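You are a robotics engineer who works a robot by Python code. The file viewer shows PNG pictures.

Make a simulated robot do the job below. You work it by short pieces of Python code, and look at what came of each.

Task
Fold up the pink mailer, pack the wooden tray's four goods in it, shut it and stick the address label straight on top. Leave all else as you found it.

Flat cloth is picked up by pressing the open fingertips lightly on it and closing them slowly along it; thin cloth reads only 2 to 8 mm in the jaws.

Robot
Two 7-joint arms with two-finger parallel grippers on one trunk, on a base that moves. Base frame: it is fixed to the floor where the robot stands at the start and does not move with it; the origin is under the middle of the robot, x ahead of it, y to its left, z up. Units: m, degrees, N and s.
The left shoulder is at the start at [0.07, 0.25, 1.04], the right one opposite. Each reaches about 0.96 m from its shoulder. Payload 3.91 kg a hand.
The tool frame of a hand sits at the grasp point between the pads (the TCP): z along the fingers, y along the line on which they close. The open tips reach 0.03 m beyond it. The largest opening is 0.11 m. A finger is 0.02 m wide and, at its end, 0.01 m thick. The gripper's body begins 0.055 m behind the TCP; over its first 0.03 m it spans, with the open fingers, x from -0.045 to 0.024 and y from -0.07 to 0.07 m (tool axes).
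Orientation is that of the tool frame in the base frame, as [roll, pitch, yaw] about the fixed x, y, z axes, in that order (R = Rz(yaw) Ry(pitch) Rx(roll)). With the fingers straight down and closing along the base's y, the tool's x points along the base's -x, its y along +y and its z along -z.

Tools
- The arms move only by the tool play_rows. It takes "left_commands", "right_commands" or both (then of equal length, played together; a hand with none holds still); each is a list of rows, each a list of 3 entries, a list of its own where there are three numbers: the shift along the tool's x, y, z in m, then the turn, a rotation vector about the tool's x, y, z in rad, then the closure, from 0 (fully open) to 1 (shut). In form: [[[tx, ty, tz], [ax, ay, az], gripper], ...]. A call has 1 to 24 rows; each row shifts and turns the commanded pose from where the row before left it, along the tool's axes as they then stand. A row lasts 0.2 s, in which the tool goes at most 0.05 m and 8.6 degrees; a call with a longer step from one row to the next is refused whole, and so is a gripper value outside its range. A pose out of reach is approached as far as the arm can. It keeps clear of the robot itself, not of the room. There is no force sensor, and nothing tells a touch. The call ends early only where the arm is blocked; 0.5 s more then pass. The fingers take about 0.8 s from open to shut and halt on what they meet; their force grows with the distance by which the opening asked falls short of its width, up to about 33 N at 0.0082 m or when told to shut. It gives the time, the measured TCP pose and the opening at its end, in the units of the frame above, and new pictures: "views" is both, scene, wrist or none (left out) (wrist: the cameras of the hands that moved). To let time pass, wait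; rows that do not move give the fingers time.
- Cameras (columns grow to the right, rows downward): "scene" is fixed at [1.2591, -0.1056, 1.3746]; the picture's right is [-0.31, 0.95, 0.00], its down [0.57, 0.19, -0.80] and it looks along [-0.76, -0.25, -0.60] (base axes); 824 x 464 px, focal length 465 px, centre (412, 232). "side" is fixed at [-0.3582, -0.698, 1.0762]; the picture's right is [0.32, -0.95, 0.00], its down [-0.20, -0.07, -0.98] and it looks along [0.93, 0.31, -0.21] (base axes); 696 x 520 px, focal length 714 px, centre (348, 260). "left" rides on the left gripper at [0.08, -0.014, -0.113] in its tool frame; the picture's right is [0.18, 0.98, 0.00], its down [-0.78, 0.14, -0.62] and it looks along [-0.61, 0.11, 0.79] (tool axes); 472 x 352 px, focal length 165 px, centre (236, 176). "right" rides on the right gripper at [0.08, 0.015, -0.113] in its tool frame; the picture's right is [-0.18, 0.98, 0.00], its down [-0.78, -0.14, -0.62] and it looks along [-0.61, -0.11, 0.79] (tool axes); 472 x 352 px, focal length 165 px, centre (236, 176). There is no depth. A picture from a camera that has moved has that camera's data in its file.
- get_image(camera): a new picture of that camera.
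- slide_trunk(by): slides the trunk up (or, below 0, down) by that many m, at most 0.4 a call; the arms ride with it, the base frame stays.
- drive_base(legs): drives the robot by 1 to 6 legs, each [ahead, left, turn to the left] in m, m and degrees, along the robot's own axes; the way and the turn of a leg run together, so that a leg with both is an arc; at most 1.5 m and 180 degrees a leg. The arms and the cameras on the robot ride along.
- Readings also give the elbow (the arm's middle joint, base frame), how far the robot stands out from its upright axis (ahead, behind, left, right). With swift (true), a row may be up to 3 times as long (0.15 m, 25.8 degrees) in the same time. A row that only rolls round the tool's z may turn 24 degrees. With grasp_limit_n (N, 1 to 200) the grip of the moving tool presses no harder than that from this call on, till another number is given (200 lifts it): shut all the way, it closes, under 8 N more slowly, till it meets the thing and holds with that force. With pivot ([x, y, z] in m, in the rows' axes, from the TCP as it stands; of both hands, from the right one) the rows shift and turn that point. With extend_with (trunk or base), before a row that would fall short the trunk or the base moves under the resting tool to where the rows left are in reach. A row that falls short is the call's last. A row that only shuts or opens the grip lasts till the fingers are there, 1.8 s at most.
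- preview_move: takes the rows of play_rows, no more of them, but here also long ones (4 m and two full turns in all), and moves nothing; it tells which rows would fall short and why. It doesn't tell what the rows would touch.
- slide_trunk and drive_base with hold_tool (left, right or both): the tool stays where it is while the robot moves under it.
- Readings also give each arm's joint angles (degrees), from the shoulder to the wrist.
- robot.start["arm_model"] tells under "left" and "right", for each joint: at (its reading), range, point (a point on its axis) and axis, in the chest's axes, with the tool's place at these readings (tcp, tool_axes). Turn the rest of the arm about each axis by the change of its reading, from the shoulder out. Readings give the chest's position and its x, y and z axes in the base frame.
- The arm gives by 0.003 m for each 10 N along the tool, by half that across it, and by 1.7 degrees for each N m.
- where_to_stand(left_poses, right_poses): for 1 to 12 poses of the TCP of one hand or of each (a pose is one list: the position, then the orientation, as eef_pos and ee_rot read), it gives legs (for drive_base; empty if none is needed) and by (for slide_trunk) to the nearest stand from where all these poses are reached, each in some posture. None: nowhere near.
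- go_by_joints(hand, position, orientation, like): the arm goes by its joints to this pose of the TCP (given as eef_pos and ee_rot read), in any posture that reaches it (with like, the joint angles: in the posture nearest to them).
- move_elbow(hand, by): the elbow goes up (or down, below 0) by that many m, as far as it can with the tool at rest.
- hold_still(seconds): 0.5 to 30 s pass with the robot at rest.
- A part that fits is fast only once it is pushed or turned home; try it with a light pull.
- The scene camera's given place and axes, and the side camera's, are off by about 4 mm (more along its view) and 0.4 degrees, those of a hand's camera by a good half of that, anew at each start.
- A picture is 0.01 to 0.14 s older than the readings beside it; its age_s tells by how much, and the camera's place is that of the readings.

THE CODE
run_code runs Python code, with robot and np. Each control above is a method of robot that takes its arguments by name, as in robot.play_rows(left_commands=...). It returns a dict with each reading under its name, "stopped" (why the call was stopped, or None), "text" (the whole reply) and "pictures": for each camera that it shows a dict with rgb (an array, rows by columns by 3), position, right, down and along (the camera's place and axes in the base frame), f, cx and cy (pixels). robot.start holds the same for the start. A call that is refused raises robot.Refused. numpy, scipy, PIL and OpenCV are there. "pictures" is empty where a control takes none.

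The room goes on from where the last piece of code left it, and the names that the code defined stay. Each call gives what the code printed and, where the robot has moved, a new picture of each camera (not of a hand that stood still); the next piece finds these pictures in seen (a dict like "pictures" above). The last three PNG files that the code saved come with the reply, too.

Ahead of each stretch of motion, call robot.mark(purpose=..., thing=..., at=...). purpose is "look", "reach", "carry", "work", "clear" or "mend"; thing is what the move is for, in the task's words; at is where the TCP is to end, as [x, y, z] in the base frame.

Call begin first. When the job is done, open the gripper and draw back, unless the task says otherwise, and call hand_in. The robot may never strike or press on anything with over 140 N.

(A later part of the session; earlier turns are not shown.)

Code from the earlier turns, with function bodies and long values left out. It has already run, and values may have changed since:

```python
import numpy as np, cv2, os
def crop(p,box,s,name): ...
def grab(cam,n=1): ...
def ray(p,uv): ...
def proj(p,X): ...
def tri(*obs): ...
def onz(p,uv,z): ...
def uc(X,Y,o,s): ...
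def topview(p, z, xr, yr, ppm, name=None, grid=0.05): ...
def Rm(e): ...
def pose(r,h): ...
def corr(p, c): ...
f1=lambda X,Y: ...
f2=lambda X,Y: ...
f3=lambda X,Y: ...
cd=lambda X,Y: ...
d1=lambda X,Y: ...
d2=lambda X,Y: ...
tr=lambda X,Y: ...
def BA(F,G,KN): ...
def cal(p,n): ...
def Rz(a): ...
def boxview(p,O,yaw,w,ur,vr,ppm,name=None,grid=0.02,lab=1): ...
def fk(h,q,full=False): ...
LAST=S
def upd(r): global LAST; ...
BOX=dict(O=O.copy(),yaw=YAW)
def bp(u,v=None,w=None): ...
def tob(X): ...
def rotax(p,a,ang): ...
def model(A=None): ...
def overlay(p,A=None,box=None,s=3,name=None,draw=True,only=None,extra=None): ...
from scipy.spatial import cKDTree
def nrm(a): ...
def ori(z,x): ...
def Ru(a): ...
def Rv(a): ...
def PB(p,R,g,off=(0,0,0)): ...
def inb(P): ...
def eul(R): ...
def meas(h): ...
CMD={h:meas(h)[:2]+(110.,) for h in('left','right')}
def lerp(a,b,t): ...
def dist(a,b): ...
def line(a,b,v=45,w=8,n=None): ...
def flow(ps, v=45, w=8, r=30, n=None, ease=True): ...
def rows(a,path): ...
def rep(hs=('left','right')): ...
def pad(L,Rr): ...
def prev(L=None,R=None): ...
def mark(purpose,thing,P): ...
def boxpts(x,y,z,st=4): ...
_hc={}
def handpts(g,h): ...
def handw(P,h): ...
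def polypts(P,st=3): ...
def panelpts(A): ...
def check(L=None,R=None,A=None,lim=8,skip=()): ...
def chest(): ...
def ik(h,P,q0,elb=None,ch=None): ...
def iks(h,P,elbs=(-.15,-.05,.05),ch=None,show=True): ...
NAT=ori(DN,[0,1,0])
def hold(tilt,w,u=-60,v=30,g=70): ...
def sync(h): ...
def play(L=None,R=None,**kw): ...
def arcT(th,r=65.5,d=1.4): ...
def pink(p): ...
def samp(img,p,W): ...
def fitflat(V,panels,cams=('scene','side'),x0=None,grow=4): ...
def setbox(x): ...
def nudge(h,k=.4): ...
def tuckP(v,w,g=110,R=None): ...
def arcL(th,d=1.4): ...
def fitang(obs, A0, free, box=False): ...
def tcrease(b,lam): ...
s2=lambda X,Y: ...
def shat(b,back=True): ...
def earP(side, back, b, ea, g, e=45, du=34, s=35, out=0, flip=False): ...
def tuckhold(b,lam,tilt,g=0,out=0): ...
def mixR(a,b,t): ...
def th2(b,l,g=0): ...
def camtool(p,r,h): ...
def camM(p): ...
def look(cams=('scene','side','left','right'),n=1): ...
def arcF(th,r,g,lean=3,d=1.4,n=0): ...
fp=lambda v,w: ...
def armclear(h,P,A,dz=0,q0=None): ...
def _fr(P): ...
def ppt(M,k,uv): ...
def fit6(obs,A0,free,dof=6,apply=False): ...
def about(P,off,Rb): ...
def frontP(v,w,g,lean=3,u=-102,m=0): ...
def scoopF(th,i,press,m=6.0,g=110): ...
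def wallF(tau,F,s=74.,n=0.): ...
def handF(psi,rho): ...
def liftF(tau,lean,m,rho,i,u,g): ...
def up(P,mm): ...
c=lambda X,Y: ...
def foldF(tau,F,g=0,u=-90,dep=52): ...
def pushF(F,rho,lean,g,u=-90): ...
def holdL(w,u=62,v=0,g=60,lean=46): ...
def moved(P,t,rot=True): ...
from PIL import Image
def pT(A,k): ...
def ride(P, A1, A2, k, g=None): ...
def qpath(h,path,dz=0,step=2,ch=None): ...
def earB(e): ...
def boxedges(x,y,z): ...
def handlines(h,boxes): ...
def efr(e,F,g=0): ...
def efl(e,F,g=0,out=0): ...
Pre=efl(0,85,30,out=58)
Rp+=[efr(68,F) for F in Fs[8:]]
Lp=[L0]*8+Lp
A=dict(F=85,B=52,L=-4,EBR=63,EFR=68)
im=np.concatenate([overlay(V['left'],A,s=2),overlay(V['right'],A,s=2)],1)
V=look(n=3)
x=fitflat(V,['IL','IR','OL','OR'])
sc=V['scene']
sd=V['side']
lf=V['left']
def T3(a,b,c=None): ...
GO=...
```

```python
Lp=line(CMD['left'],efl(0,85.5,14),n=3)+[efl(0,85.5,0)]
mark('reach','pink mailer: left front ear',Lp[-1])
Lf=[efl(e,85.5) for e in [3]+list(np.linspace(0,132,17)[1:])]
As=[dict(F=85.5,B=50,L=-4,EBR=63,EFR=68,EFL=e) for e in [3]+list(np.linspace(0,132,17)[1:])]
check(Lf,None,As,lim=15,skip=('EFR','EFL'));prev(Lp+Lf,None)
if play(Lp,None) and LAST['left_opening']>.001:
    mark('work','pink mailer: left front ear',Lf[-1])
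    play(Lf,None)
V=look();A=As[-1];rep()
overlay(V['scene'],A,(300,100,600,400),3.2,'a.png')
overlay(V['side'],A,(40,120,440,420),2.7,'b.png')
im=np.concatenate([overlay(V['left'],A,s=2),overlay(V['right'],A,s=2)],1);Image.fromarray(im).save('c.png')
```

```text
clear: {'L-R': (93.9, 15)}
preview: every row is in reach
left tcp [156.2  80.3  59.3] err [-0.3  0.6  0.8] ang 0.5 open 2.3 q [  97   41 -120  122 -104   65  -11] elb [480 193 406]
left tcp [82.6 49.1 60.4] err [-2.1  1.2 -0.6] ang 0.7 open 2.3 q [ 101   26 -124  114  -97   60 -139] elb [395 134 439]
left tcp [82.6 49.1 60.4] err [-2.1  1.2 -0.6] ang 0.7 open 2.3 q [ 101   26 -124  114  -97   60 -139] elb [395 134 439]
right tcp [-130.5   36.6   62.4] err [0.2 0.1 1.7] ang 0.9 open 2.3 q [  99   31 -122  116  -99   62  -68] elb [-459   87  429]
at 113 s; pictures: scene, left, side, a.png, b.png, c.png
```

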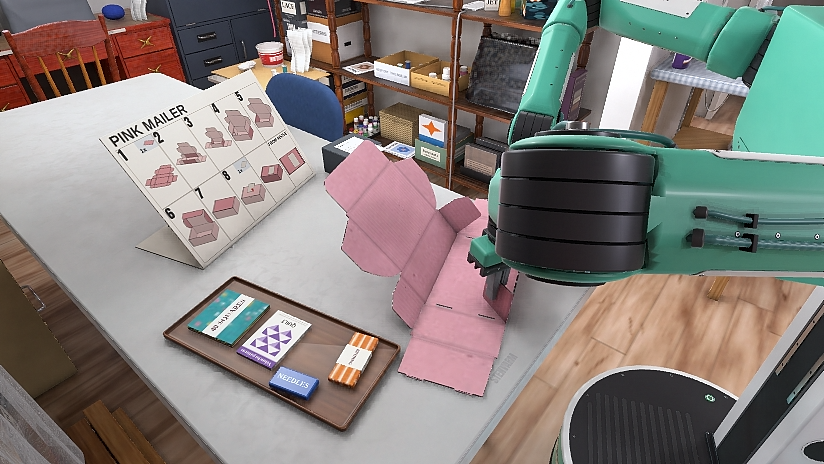

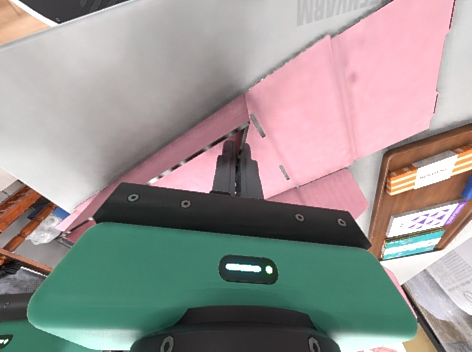

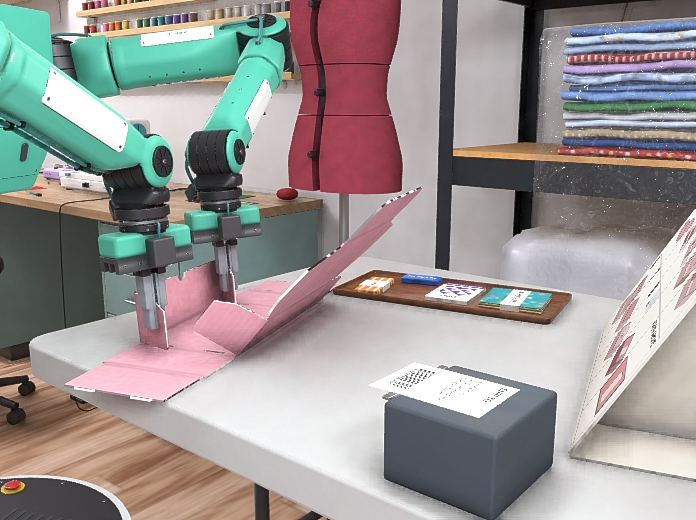

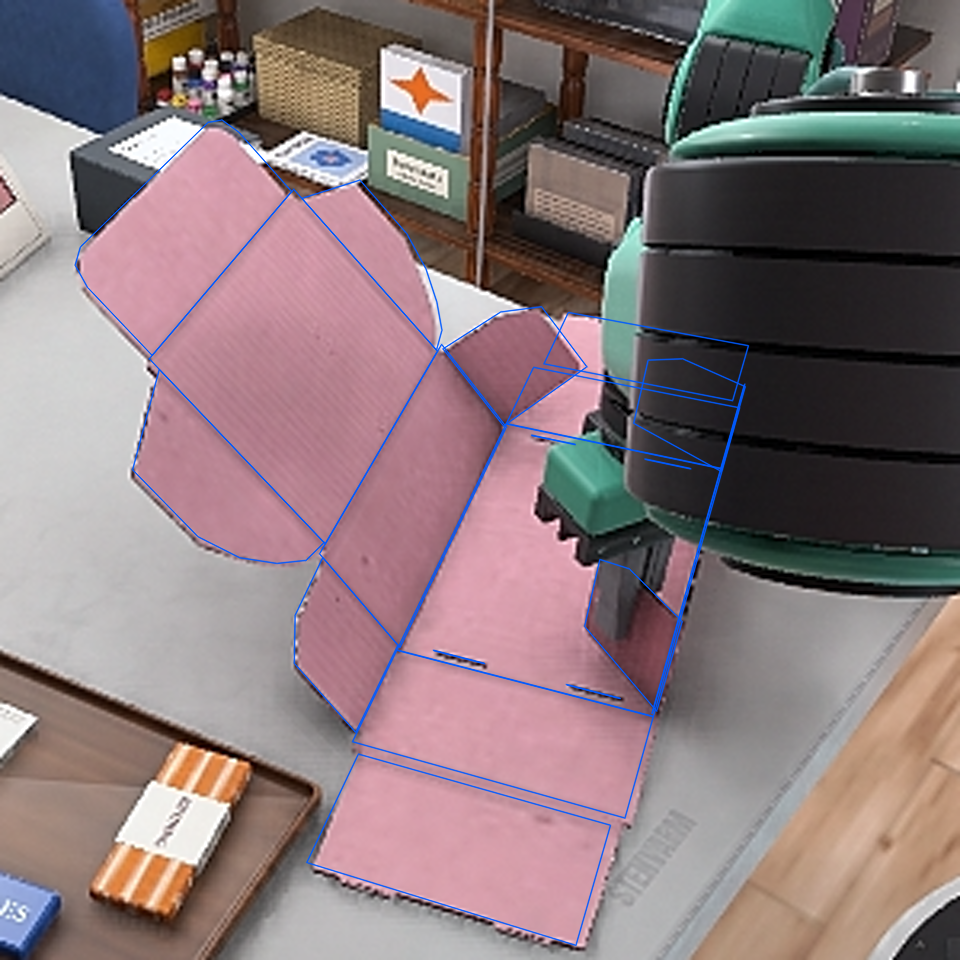

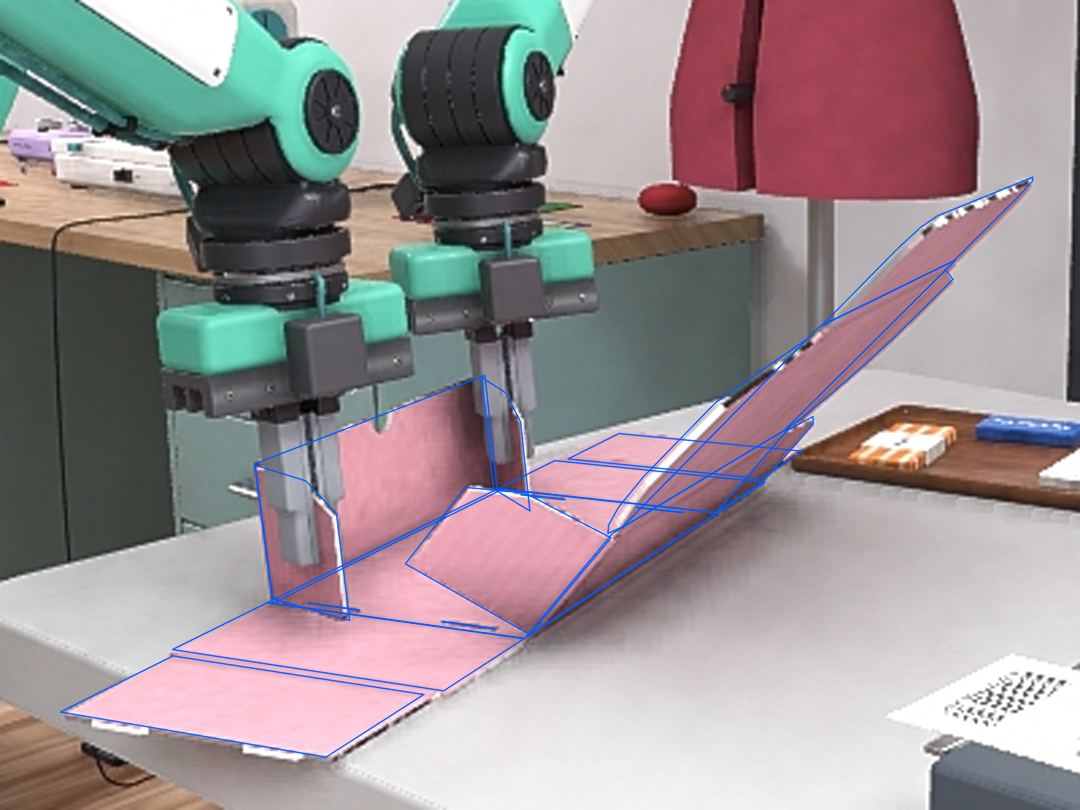

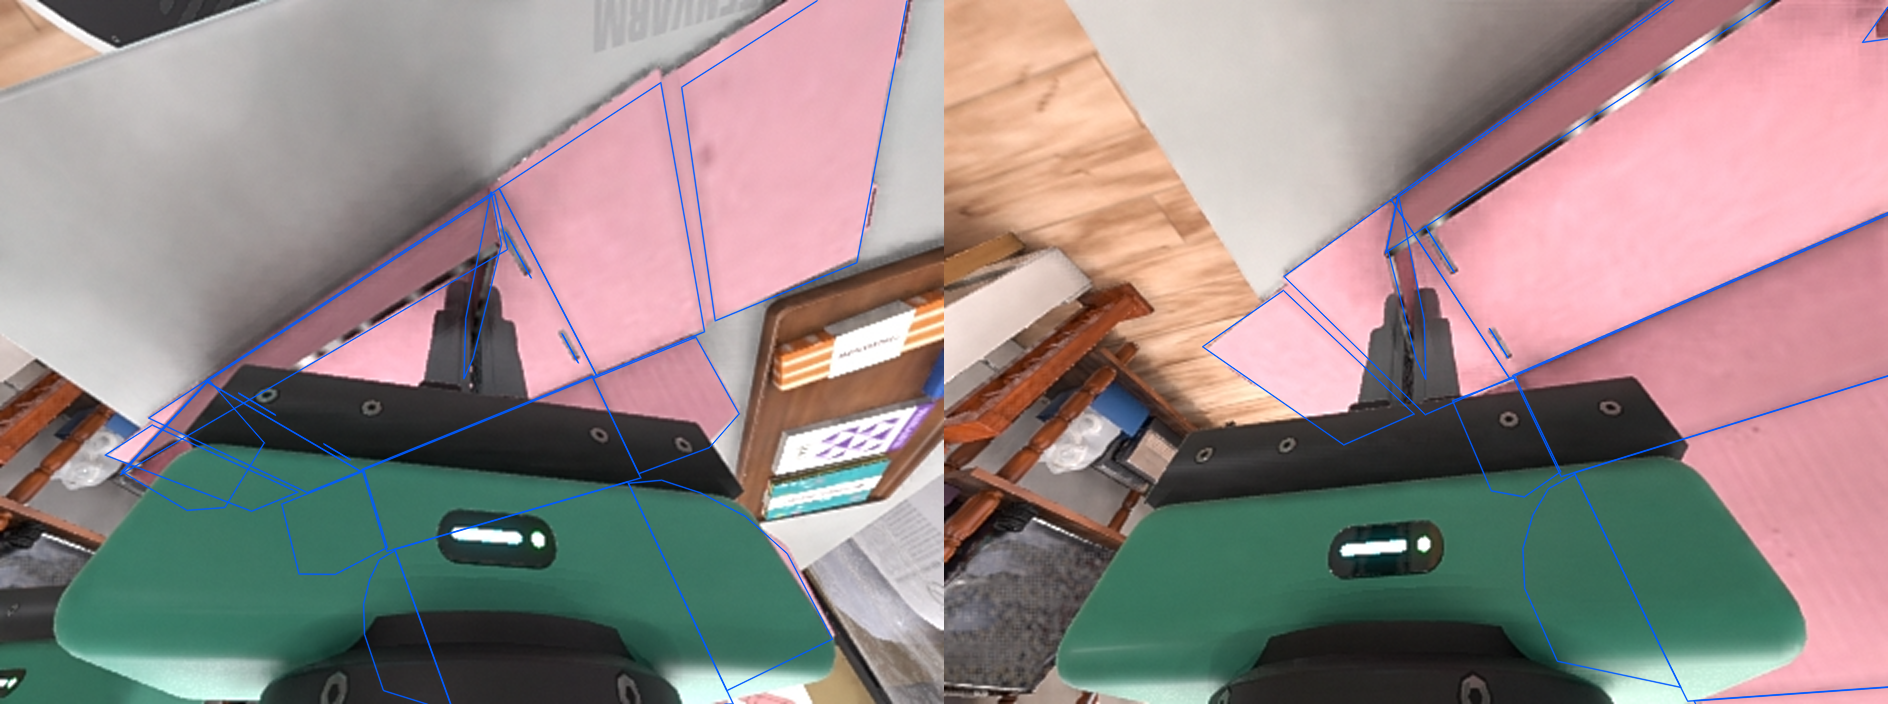

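```python
_hc.clear()
def handpts(g,h):
    key=(round(g),h)
    if key in _hc: return _hc[key]
    g=max(g,0);d={}
    for s,n in((1,'f+'),(-1,'f-')):
        d[n]=np.vstack([boxpts((-10,10),(s*g/2,s*(g/2+10)),(0,30),2.5),boxpts((-10,10),(s*g/2,s*(g/2+14)),(-45,0),3),boxpts((-12,12),(s*(g/2+1),s*(g/2+15)),(-66,-45))])
    d['body']=np.vstack([boxpts((-22,22),(-55,55),(-75,-55),3),boxpts((-24,24),(-55,55),(-105,-75),5)])
    d['box']=boxpts((-45,-22),(-16,16),(-97,-59),4)
    a=np.linspace(0,2*np.pi,36)
    d['wrist']=np.vstack([np.stack([r*np.cos(a),r*np.sin(a),np.full_like(a,z)],1) for z in range(-105,-245,-8) for r in[42 if z>-160 else 52]])
    cy=-14 if h=='left' else 15
    d['cam']=np.vstack([boxpts((68,100),(cy-14,cy+14),(-140,-106),5),boxpts((35,70),(cy-8,cy+8),(-138,-122),5)])
    _hc[key]=d;return d
def ebl(ea,B,g=0,out=0): return earP(1,1,B,ea,g,e=40,du=35,s=33.2,out=out)
for B in(50,60,70):
    for out in(0,55):
        print(B,out);iks('left',ebl(0,B,30,out),elbs=(-.15,-.05))
for ea,B in((130,76),(70,90)):
    print(ea,B);iks('left',ebl(ea,B),elbs=(-.15,-.05))
    check([ebl(ea,B)],None,dict(F=88,B=B,L=-4,EBR=63,EFR=68,EFL=65,EBL=ea),lim=20,skip=('EBL','EFR'))
```

```text
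50 0
left [ 65  27 -77  47 -49  94 -61] err 0.0 [394 162 228]
left [  84   23 -129   47   -5   85  -78] err 0.0 [375 122 328]
50 55
left [ 65  24 -64  37 -60 104 -62] err 0.0 [379 154 228]
left [  84   22 -130   37   -5   94  -79] err 0.0 [370 120 328]
60 0
left [ 63  32 -75  58 -53  86 -64] err 0.0 [426 183 228]
left [  83   30 -118   58  -18   75  -79] err 0.0 [419 146 328]
60 55
left [ 63  32 -65  53 -59  95 -64] err 0.0 [424 182 228]
left [  83   32 -112   53  -23   83  -77] err 0.0 [429 153 328]
70 0
left [ 62  37 -73  67 -57  78 -67] err 0.0 [452 204 228]
left [  83   36 -112   67  -26   66  -81] err 0.0 [451 169 328]
70 55
left [ 61  38 -64  64 -60  86 -66] err 0.0 [458 209 228]
left [  82   39 -105   64  -31   73  -79] err 0.0 [467 182 328]
130 76
left [  67   18  -89   99 -146  111  107] err 0.0 [338 136 228]
left [  83   16 -108   99 -129   99  120] err 0.0 [326 103 328]
clear: {'L-R': (3.3, 0), ('L', 'f+', 'B'): (15.5, 0)}
70 90
left [  56   50  -85  120 -164   54   65] err 0.0 [514 274 228]
left [  61   50  -90  120 -164   53   68] err 0.5 [515 265 244]
clear: {'L-R': (163.8, 0), ('L', 'f+', 'EFL'): (6.9, 0), ('L', 'f-', 'EFL'): (8.3, 0), ('L', 'body', 'F'): (13.5, 0), ('L', 'body', 'EFL'): (1.3, 0), ('L', 'box', 'EFL'): (7.5, 0)}
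at 113 s; pictures: none, as the robot has not moved
```

```python
V=look(n=2)
x=fitflat(V,['IL','IR','OL','OR']);setbox(x)
E0=[tob(np.array([0.41,0.04,.75])),tob(np.array([0.2,-0.53,.75]))];print(np.round(E0))
rt=V['right'];crop(rt,(110,100,260,230),8,'a.png')
boxview(rt,BOX['O'],BOX['yaw'],-0.002,(-.32,-.08),(-.1,.2),4000,'b.png')
boxview(V['side'],BOX['O'],BOX['yaw'],-0.002,(-.32,-.08),(-.14,.2),3500,'c.png')
def wing(side,O,I,g,rho=38,v=42,psi=0,out=0):
    # end-on pinch of an inner wall; psi turns the hand toward the robot in the wall's plane
    c,s=np.cos(np.radians(psi)),np.sin(np.radians(psi))
    z=np.array([-side*c,-s,0]);xx=np.array([-side*s,c,0])
    P=PB(np.array([side*(197+rho),v,-1.3])-z*out,ori(z,xx),g,off=(0,0,30));n='L' if side>0 else 'R'
    return ride(P,{},{'O'+n:O,'I'+n:I},'I'+n)
for psi in(0,25):
    print('psi',psi)
    for O,I,out in((0,0,55),(0,0,0),(0,55,0),(0,110,0),(100,12,0)):
        iks('right',wing(-1,O,I,0,psi=psi,out=out),elbs=(-.1,))
```

```text
fit ('scene', 'side') [ 8.28 10.07 -3.98] med 0.0319
[[-154.  239.   -2.]
 [-351. -336.   -2.]]
psi 0
right [  65   62 -117   83 -164  -70  -55] err 0.0 [-620  250  285]
right [  65   59 -118   88 -161  -63  -57] err 0.0 [-606  232  278]
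right [  56   64  -76  116  -86   54 -135] err 0.0 [-629  270  278]
right [  73   33  -90  112 -110  106  -98] err 0.0 [-469  109  278]
right [  78   19  -86  105 -101  115  -91] err 0.0 [-375   68  301]
psi 25
right [  46   72 -101  101 -144  -50  -76] err 0.0 [-655  331  279]
right [  59   65 -116  102 -132  -48  -84] err 0.0 [-632  276  278]
right [  48   70  -76  129 -132   38 -101] err 0.0 [-648  311  279]
right [  73   35  -99  125 -136  105  -90] err 0.0 [-479  115  278]
right [  79   19  -93  119 -124  115  -86] err 0.0 [-377   68  305]
at 113 s; pictures: a.png, b.png, c.png
```

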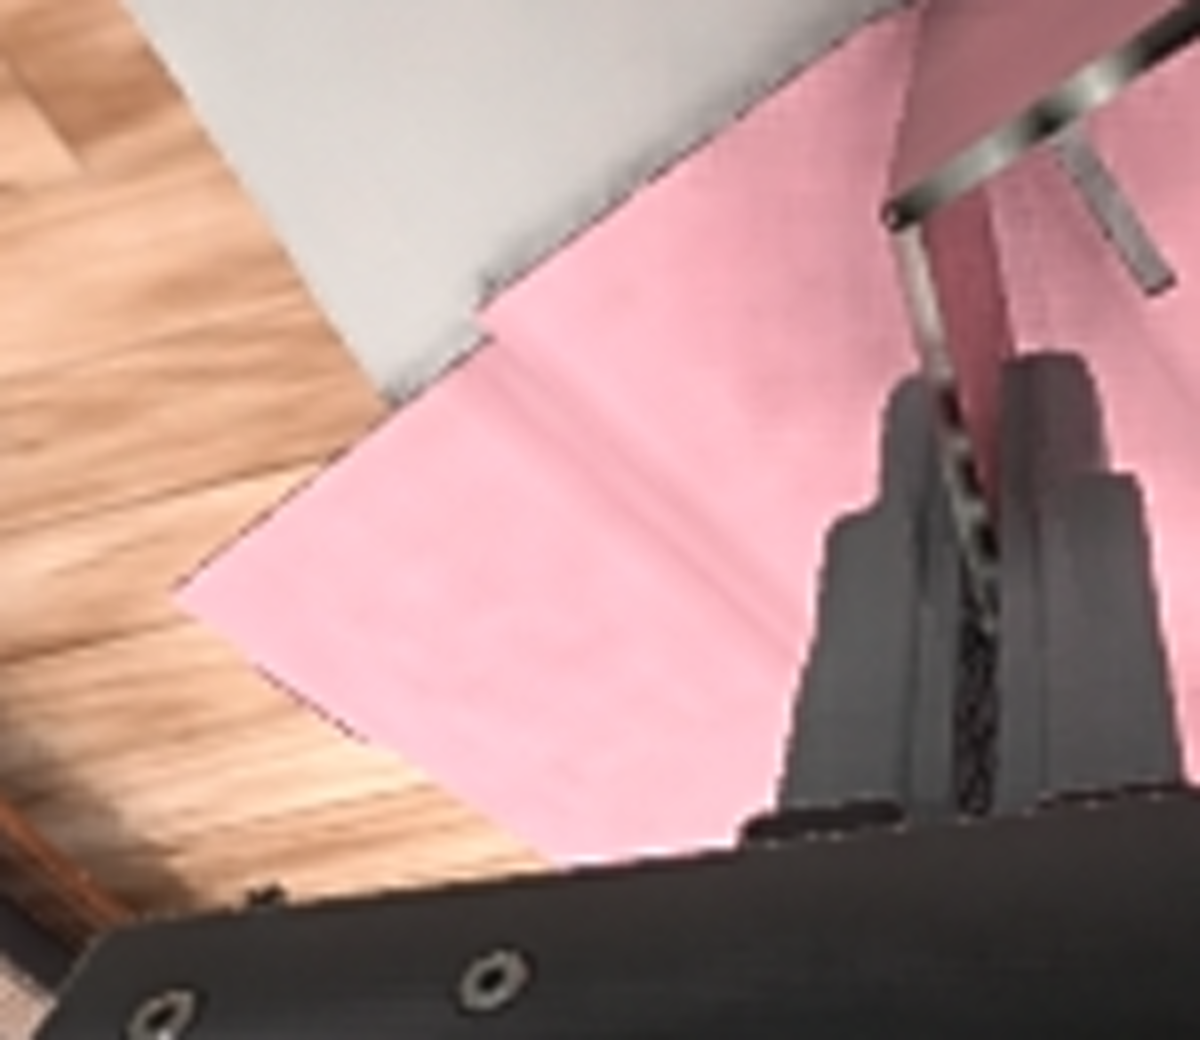

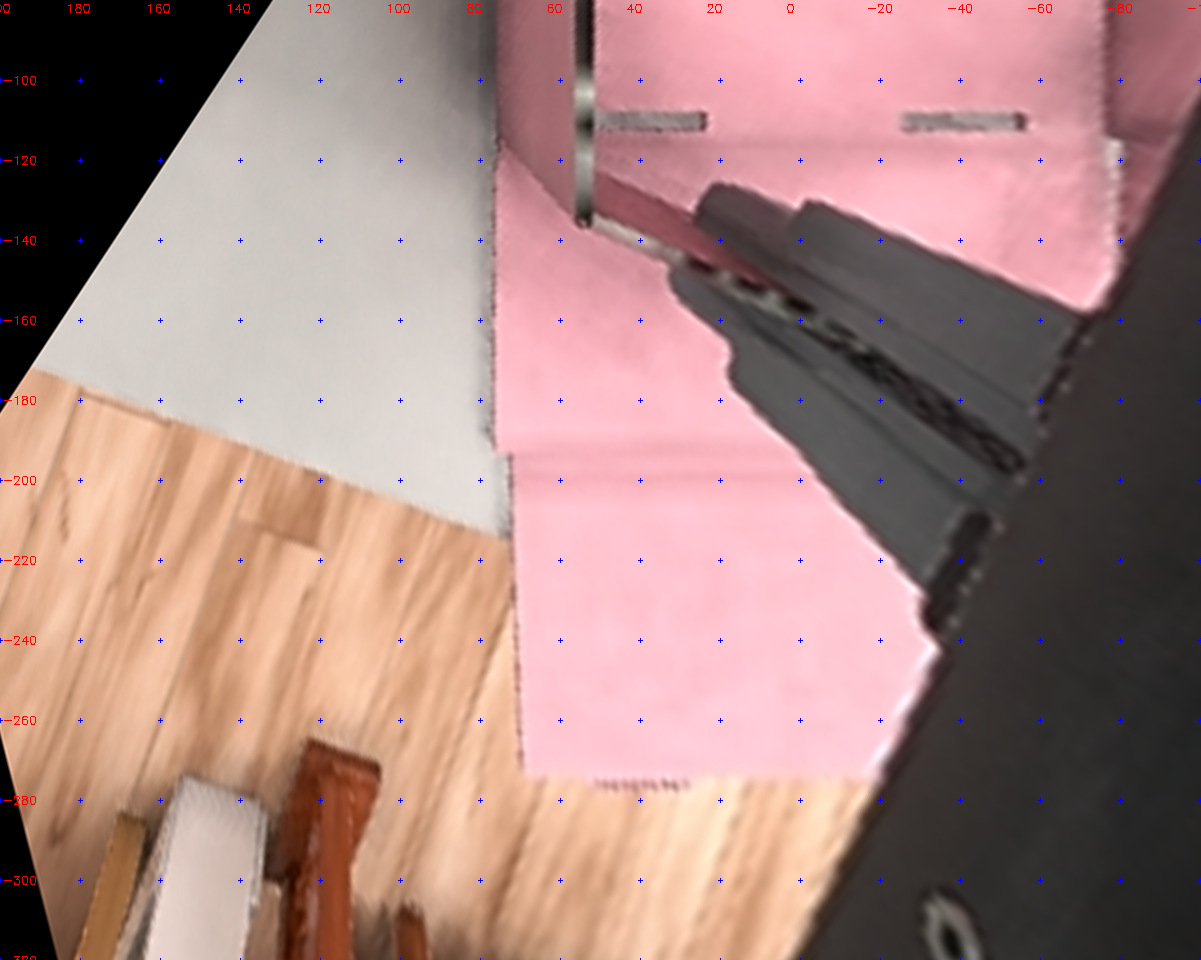

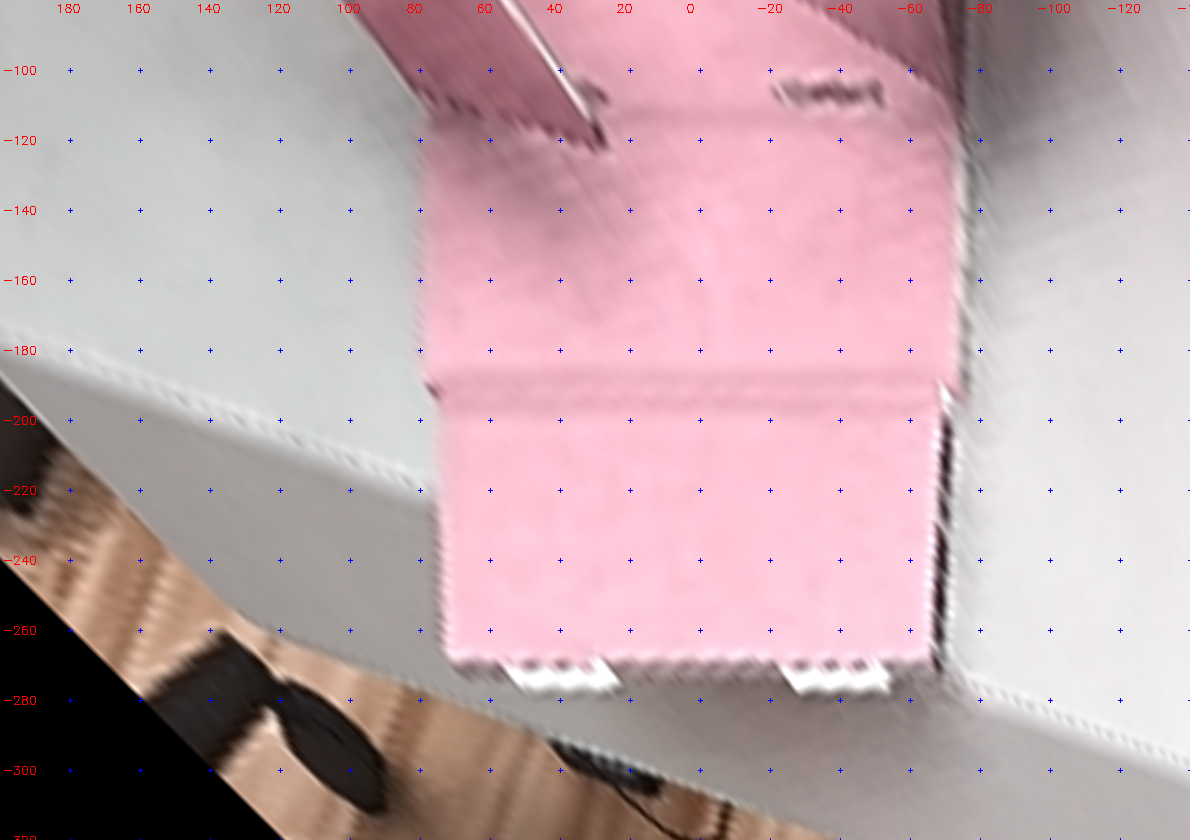

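```python
def flipx(P): return (P[0],P[1]@np.diag([-1.,-1,1]),P[2])
R0=CMD['right']
for psi in(0,20,40,60):
    seq=[up((R0[0],R0[1],20),55),up(lerp(R0,wing(-1,0,0,30,psi=psi,out=55),.55),60),wing(-1,0,0,30,psi=psi,out=55),wing(-1,0,0,0,psi=psi)]+[wing(-1,0,I,0,psi=psi) for I in(22,44,66,88,108)]+[wing(-1,O,110-O,0,psi=psi) for O in(33,66,100)]
    print('psi',psi);prev(None,seq)
    path=[];a=R0
    for b in seq: path+=line(a,b,v=80,w=12);a=b
    qpath('right',path,dz=-.15,step=3)
```

```text
psi 0
preview: right hand would fall short: row 3, 4 (row 3: joint 6, 7 at its end (1 is at the shoulder); short by 0.01 m and 3.0 degrees; another posture of the arm reaches the last pose; with extend_with the robot looks for a place from which the rows are in reach)
0 [  72   37  -81  117 -107   94  -76] err 0.0 [-493  123  279]
3 [  61   60  -76  122 -100   59 -101] err 0.0 [-611  239  280]
6 [  45   71  -72  111  -49   38 -167] err 0.0 [-652  321  280]
9 [   8    8   28   84  -84  115 -172] err 8.9 [-349  378   -9]
12 [   8   51  -23  101  -63   64 -172] err 0.3 [-589  378  128]
15 [  57   64  -77  116  -86   53 -135] err 0.0 [-629  269  280]
18 [  69   47  -84  118 -106   86 -107] err 0.0 [-552  168  279]
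21 [  73   31  -85  113 -107  112  -97] err 0.0 [-458  103  279]
23 [  76   20  -84  106 -102  115  -92] err 0.0 [-382   72  292]
psi 20
preview: right hand would fall short: row 3, 4 (row 3: joint 7 at its end (1 is at the shoulder); short by 0.006 m and 2.0 degrees; another posture of the arm reaches the last pose; with extend_with the robot looks for a place from which the rows are in reach)
0 [  72   37  -81  117 -107   94  -76] err 0.0 [-493  123  279]
3 [  60   61  -77  127 -111   58  -89] err 0.0 [-615  245  280]
6 [  31   75  -61  121  -68   21 -147] err 0.0 [-663  358  280]
9 [  -1   -2   38   98  -90  105 -172] err 4.6 [-282  439  -20]
12 [  -3   57  -23  113  -65   35 -172] err 0.3 [-619  425  158]
15 [  49   69  -76  127 -120   40 -110] err 0.0 [-646  305  280]
18 [  68   50  -89  129 -131   82  -95] err 0.0 [-567  183  279]
21 [  73   33  -90  124 -127  111  -93] err 0.0 [-467  108  279]
23 [  77   20  -88  118 -121  115  -88] err 0.0 [-386   73  292]
psi 40
preview: every row is in reach
0 [  72   37  -81  117 -107   94  -76] err 0.0 [-493  123  279]
3 [  61   60  -79  131 -122   60  -76] err 0.0 [-613  241  280]
6 [  25   76  -62  130 -149   14  -68] err 0.0 [-666  371  280]
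9 [  46   73 -108  110 -117  -49 -103] err 0.0 [-657  335  280]
12 [  43   73  -92  121  -84  -20 -145] err 0.0 [-657  338  280]
15 [  97   62 -147  126  -53  -27 -172] err 52.7 [-622  233  387]
18 [ 105   56 -147  120  -60   -4 -172] err 140.3 [-599  204  426]
21 [  74   33 -100  132 -150  111  -88] err 0.0 [-471  110  279]
23 [  79   20  -99  126 -140  115  -83] err 0.0 [-383   69  304]
psi 60
preview: right hand would fall short: row 7, 8, 9, 10, 11, 12 (row 7: joint 5, 7 at its end (1 is at the shoulder); short by 0.005 m and 4.0 degrees; another posture of the arm reaches the last pose; with extend_with the robot looks for a place from which the rows are in reach)
0 [  72   37  -81  117 -107   94  -76] err 0.0 [-493  123  279]
3 [  63   58  -83  134 -132   64  -63] err 0.0 [-603  227  280]
6 [  -9   58  -26  137 -164   35  -67] err 0.2 [-622  448  161]
9 [  67   59 -144  119  -80  -78 -132] err 0.0 [-610  238  280]
12 [  62   64 -123  125  -62  -58 -165] err 0.0 [-627  266  280]
15 [  85   53 -147  127  -51  -63 -172] err 65.0 [-587  188  344]
18 [  95   60 -147  122  -72  -30 -172] err 155.3 [-615  221  383]
21 [  90   23 -131  135 -164  109  -65] err 0.1 [-410   70  365]
23 [  87   15 -119  131 -156  115  -70] err 0.1 [-348   56  352]
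at 113 s; pictures: scene, side
```

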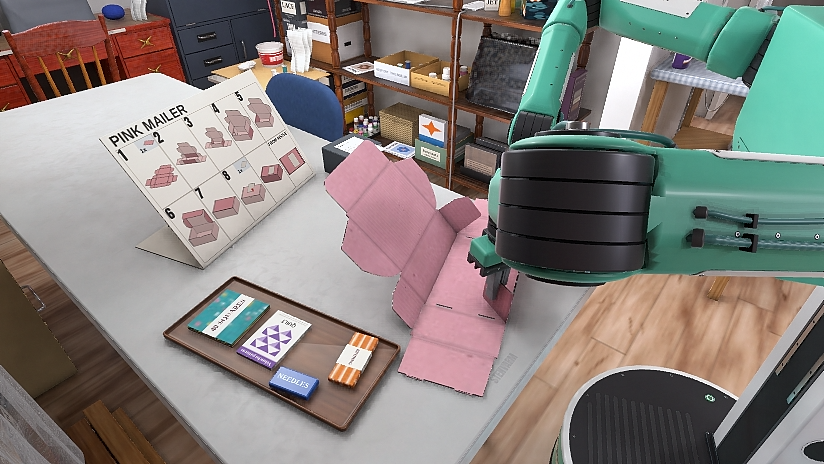

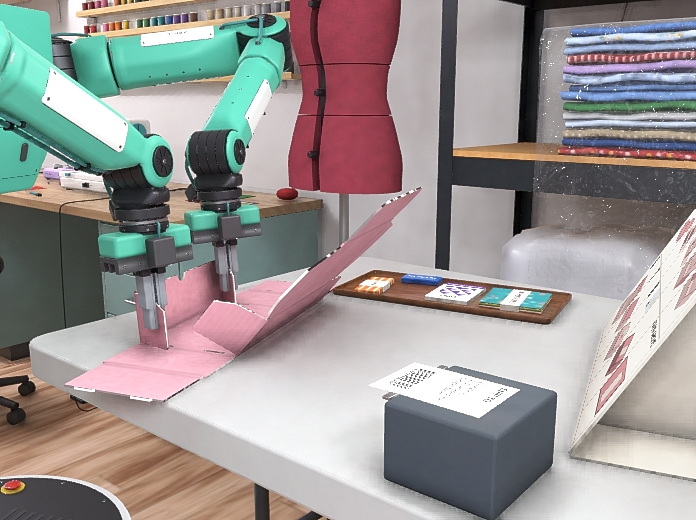

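```python
def wR(O,I,g,out=0): return flipx(wing(-1,O,I,g,rho=37,v=42,psi=15,out=out))
R1=up((R0[0],R0[1],22),58);Pre=wR(0,0,34,52)
mid=lerp(R1,Pre,.5);print(np.round(inb(mid)[1],2),dist(R1,Pre))
seq=[R1,up(mid,50),Pre,wR(0,0,0)]+[wR(0,I,0) for I in(22,44,66,88,108)]+[wR(O,110-O,0) for O in(33,66,100)]
prev(None,seq)
path=[];a=R0
for b in seq: path+=line(a,b,v=80,w=12);a=b
qpath('right',path,dz=-.15,step=2)
HL=PB((15,0,-1),Rv(33)@NAT,0,off=(0,0,30));print(np.round(inb(HL)[1],2),inb(HL)[0])
for O,I in((0,110),(66,44),(100,10)):
    check([HL],[wR(O,I,0)],dict(F=68,B=50,L=-4,EBR=63 if O<50 else 90,EFR=65 if O<50 else 90,EFL=65,OR=O,IR=I),lim=20,skip=('IR','base'))
```

```text
[[ 0.71  0.2   0.67]
 [-0.23 -0.84  0.5 ]
 [ 0.67 -0.51 -0.55]] (np.float64(219.46757234171787), np.float64(176.33064323759703))
preview: every row is in reach
0 [  72   37  -80  117 -107   95  -76] err 0.0 [-493  123  279]
2 [ 70  41 -78 112 -92  91 -69] err 0.0 [-519  141  279]
4 [ 69  47 -77 107 -77  87 -64] err 0.0 [-547  164  279]
6 [ 67  52 -78 103 -63  82 -59] err 0.0 [-574  191  279]
8 [ 63  57 -80 100 -48  77 -55] err 0.0 [-600  222  280]
10 [ 61  62 -86  97 -33  69 -56] err 0.0 [-618  250  280]
12 [ 58  65 -92  95 -15  63 -58] err 0.0 [-631  273  280]
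14 [  55   67 -100   94    4   59  -61] err 0.0 [-640  291  280]
16 [  54   69 -107   95   25   56  -64] err 0.0 [-645  303  280]
18 [ 53  69 -99 104  14  36 -56] err 0.0 [-645  302  280]
20 [ 42  72 -76 116 -59  22  12] err 0.0 [-655  331  280]
22 [  51   68  -76  124 -109   42   62] err 0.0 [-643  297  280]
24 [  64   57  -84  127 -122   69   78] err 0.0 [-599  222  280]
26 [  71   43  -91  124 -125   93   85] err 0.0 [-526  146  279]
28 [  73   33  -88  121 -122  111   86] err 0.0 [-466  107  279]
30 [  76   20  -87  115 -116  115   91] err 0.0 [-386   73  291]
[[ 0.    0.84 -0.54]
 [ 1.    0.    0.  ]
 [ 0.   -0.54 -0.84]] [31.3392  0.     24.1601]
clear: {'L-R': (112.4, 0), ('L', 'f+', 'table'): (-3.9, 0), ('L', 'f-', 'table'): (1.5, 0), ('L', 'body', 'EFL'): (17.2, 0), ('R', 'f-', 'EFR'): (11.6, 0)}
clear: {'L-R': (97.3, 0), ('L', 'f+', 'table'): (-3.9, 0), ('L', 'f-', 'table'): (1.5, 0), ('L', 'body', 'EFL'): (17.2, 0)}
clear: {'L-R': (63.5, 0), ('L', 'f+', 'table'): (-3.9, 0), ('L', 'f-', 'table'): (1.5, 0), ('L', 'body', 'EFL'): (17.2, 0)}
at 113 s; pictures: scene, side
```

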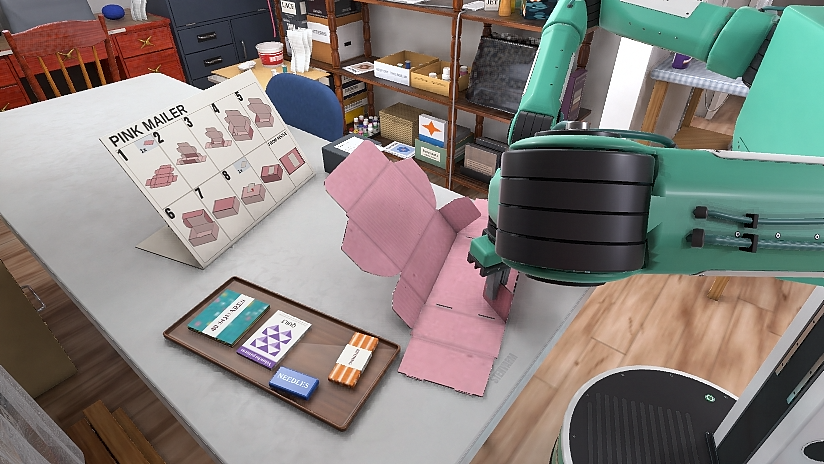

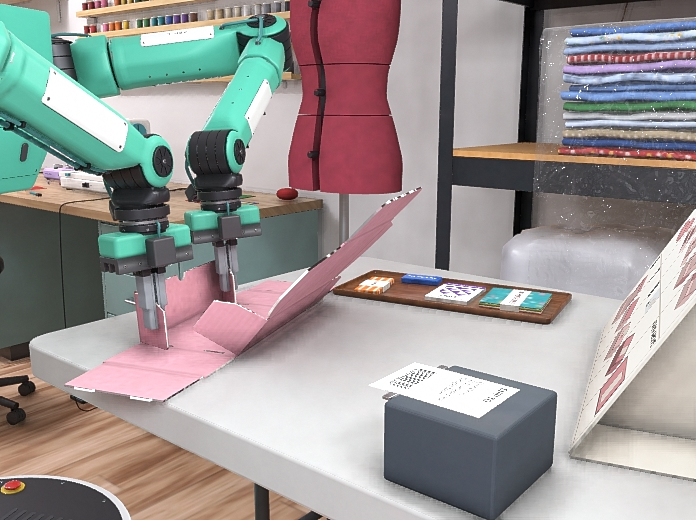

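```python
setbox([7.27,9.75,-4.77])   # frame in which the left pinch was made
La=[efl(e,85.5) for e in np.linspace(132,80,8)[1:]]+[efl(74,85.5,14)]
rel=efl(72,85.5,24,out=58)
setbox(x)
def floorL(w,u=-5,g=0): return PB((u,0,w),Rv(33)@NAT,g,off=(0,0,30))
Lb=flow([La[-1],rel,floorL(88,35,8),floorL(12)],w=8.4)+[floorL(4),floorL(-1)]
A=dict(F=85.5,B=50,L=-4,EBR=63,EFR=68,EFL=66)
check(Lb,None,A,lim=10,skip=('EFR','base'))
mark('reach','pink mailer: floor panel (hold it down)',Lb[-1])
ok=play(La+Lb,None)
if ok:
    R0=CMD['right'];Ra=(R0[0],R0[1],26)
    R1=up(Ra,66);R1=(R1[0]+Rz(BOX['yaw'])@np.array([-.004,.012,0]),R1[1],28)
    Pre=wR(0,0,34,56);Pre2=up(wR(0,0,34,75),25)
    Rp=[Ra]+flow([Ra,R1,up(lerp(R1,Pre2,.5),35),Pre2,Pre],w=8.5)
    print(len(Rp));A=dict(F=68,B=50,L=-4,EBR=63,EFR=66,EFL=66)
    check(None,Rp[4:],A,lim=20,skip=('base',));prev(None,Rp)
V=look();overlay(V['side'],dict(F=85.5,B=50,L=-4,EBR=63,EFR=68,EFL=66),(40,120,440,420),2.7,'b.png')
```

```text
clear: {'L-R': (69.4, 7), ('L', 'f+', 'table'): (-3.9, 9), ('L', 'f+', 'EFL'): (1.1, 0), ('L', 'f-', 'table'): (1.5, 9)}
left tcp [11.1 -0.5 29.1] err [-0.3 -0.5  4.9] ang 0.4 open 0.1 q [  82   32 -110  100  -82   38 -124] elb [426 145 335]
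25
clear: {'L-R': (128.6, 0), ('L', 'f+', 'table'): (-3.9, 20), ('L', 'f-', 'table'): (1.5, 0), ('R', 'f+', 'table'): (-30.6, 20), ('R', 'f+', 'EFR'): (15.6, 0), ('R', 'f-', 'table'): (18.0, 20), ('R', 'body', 'table'): (-53.8, 20), ('R', 'box', 'table'): (-14.8, 20), ('R', 'wrist', 'table'): (-50.7, 20), ('R', 'cam', 'table'): (-27.8, 20), ('R', 'f+', 'IR'): (19.9, 17)}
preview: every row is in reach
at 117 s; pictures: scene, left, side, b.png
```

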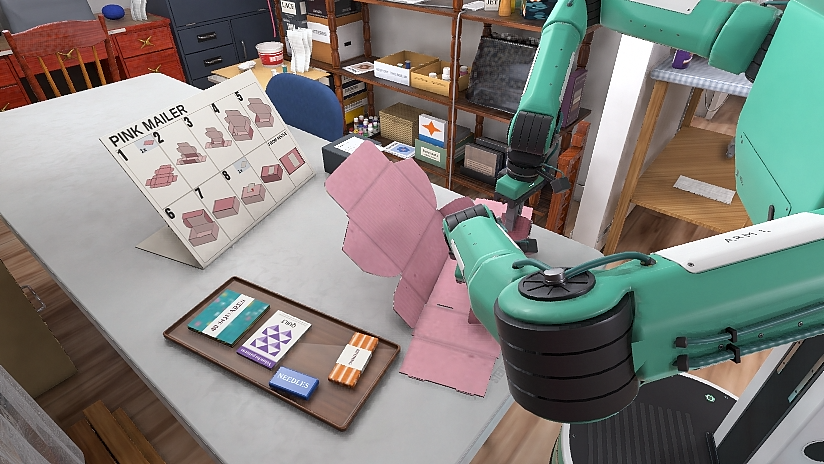

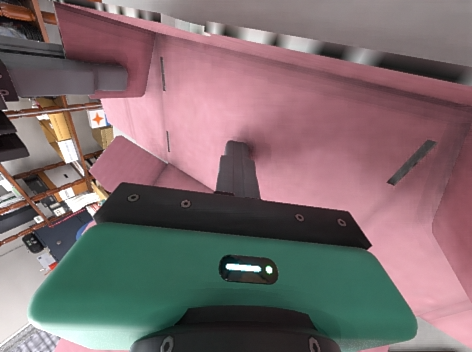

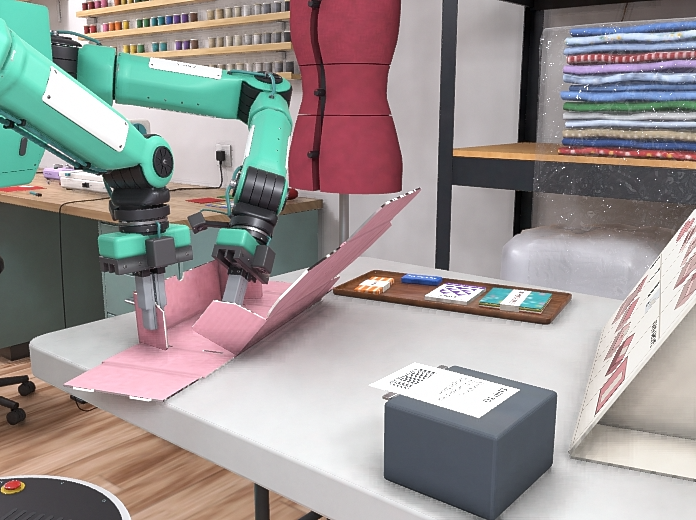

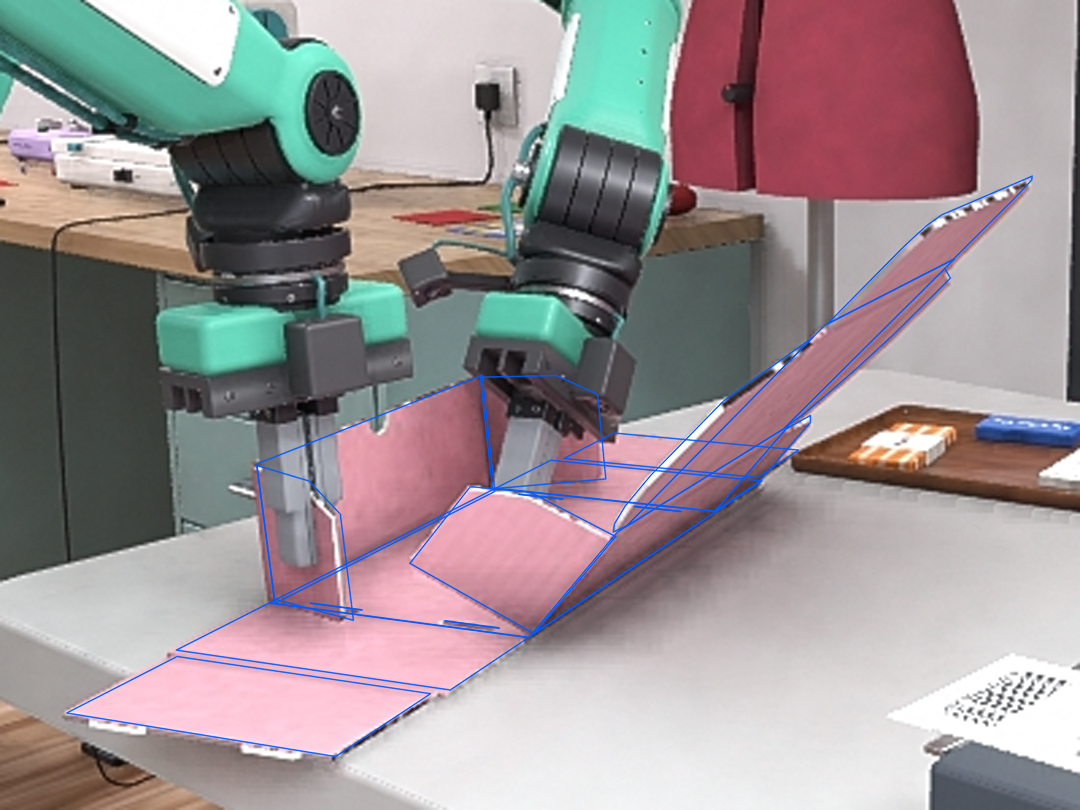

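```python
TE=[bp(-219,73,0)[:2],bp(-175,192,0)[:2]]   # near table edge, 3 mm safe
def tabled(W):
    # distance (mm) of base-frame points to the table slab
    d=nrm(np.r_[TE[1]-TE[0],0])[:2];n1=np.array([-d[1],d[0]]);n2=nrm([.19,.49,0])[:2]
    a=np.stack([(W[:,:2]-TE[0])@n1,(W[:,:2]-[.45,.053])@n2,W[:,2]-.75],1)*1000
    return np.where(a.max(1)>0,np.linalg.norm(np.maximum(a,0),axis=1),a.max(1))
def check(L=None,R=None,A=None,lim=8,skip=(),hands='LR'):
    (L,R),n=pad(L,R);L=L or [CMD['left']]*n;R=R or [CMD['right']]*n;best={};last=None;RB=Rz(BOX['yaw'])
    for i in range(n):
        Ai=A[min(i,len(A)-1)] if isinstance(A,list) else (A or {})
        if Ai is not last: T={k:cKDTree(v) for k,v in panelpts(Ai).items() if k not in skip};last=Ai
        H={'L':handw(L[i],'left'),'R':handw(R[i],'right')}
        def put(k,d):
            if d<best.get(k,(1e9,))[0]: best[k]=(round(float(d),1),i)
        put('L-R',cKDTree(np.vstack(list(H['L'].values()))).query(np.vstack(list(H['R'].values())))[0].min())
        for h in hands:
            for k,v in H[h].items():
                put(h+'.'+k+'/table',tabled(v@RB.T/1000+BOX['O']).min())
                for pn,t in T.items(): put(h+'.'+k+'/'+pn,t.query(v,distance_upper_bound=lim)[0].min())
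    print('clear:',{k:v for k,v in best.items() if v[0]<lim or k=='L-R'})
check(None,Rp[4:]+line(Pre,wR(0,0,20),n=3),A,lim=20,skip=('base',),hands='R')
mark('reach','pink mailer: right side wall',Pre)
play(None,Rp)
V=look();A=dict(F=68,B=50,L=-4,EBR=63,EFR=66,EFL=66)
overlay(V['side'],A,(0,160,400,480),2.7,'b.png')
im=np.concatenate([overlay(V['left'],A,s=2),overlay(V['right'],A,s=2)],1);Image.fromarray(im).save('c.png')
```

```text
clear: {'L-R': (128.6, 0), 'R.f+/table': (2.4, 23), 'R.f+/EFR': (15.6, 0), 'R.f-/table': (11.5, 23), 'R.f+/IR': (10.1, 23), 'R.f-/IR': (9.9, 23)}
right tcp [-317.1   65.1   -0.2] err [-0.1  0.8  1.1] ang 0.5 open 33.4 q [  55   68 -109   94   26   57  -66] elb [-646  301  288]
at 124 s; pictures: scene, right, side, b.png, c.png
```

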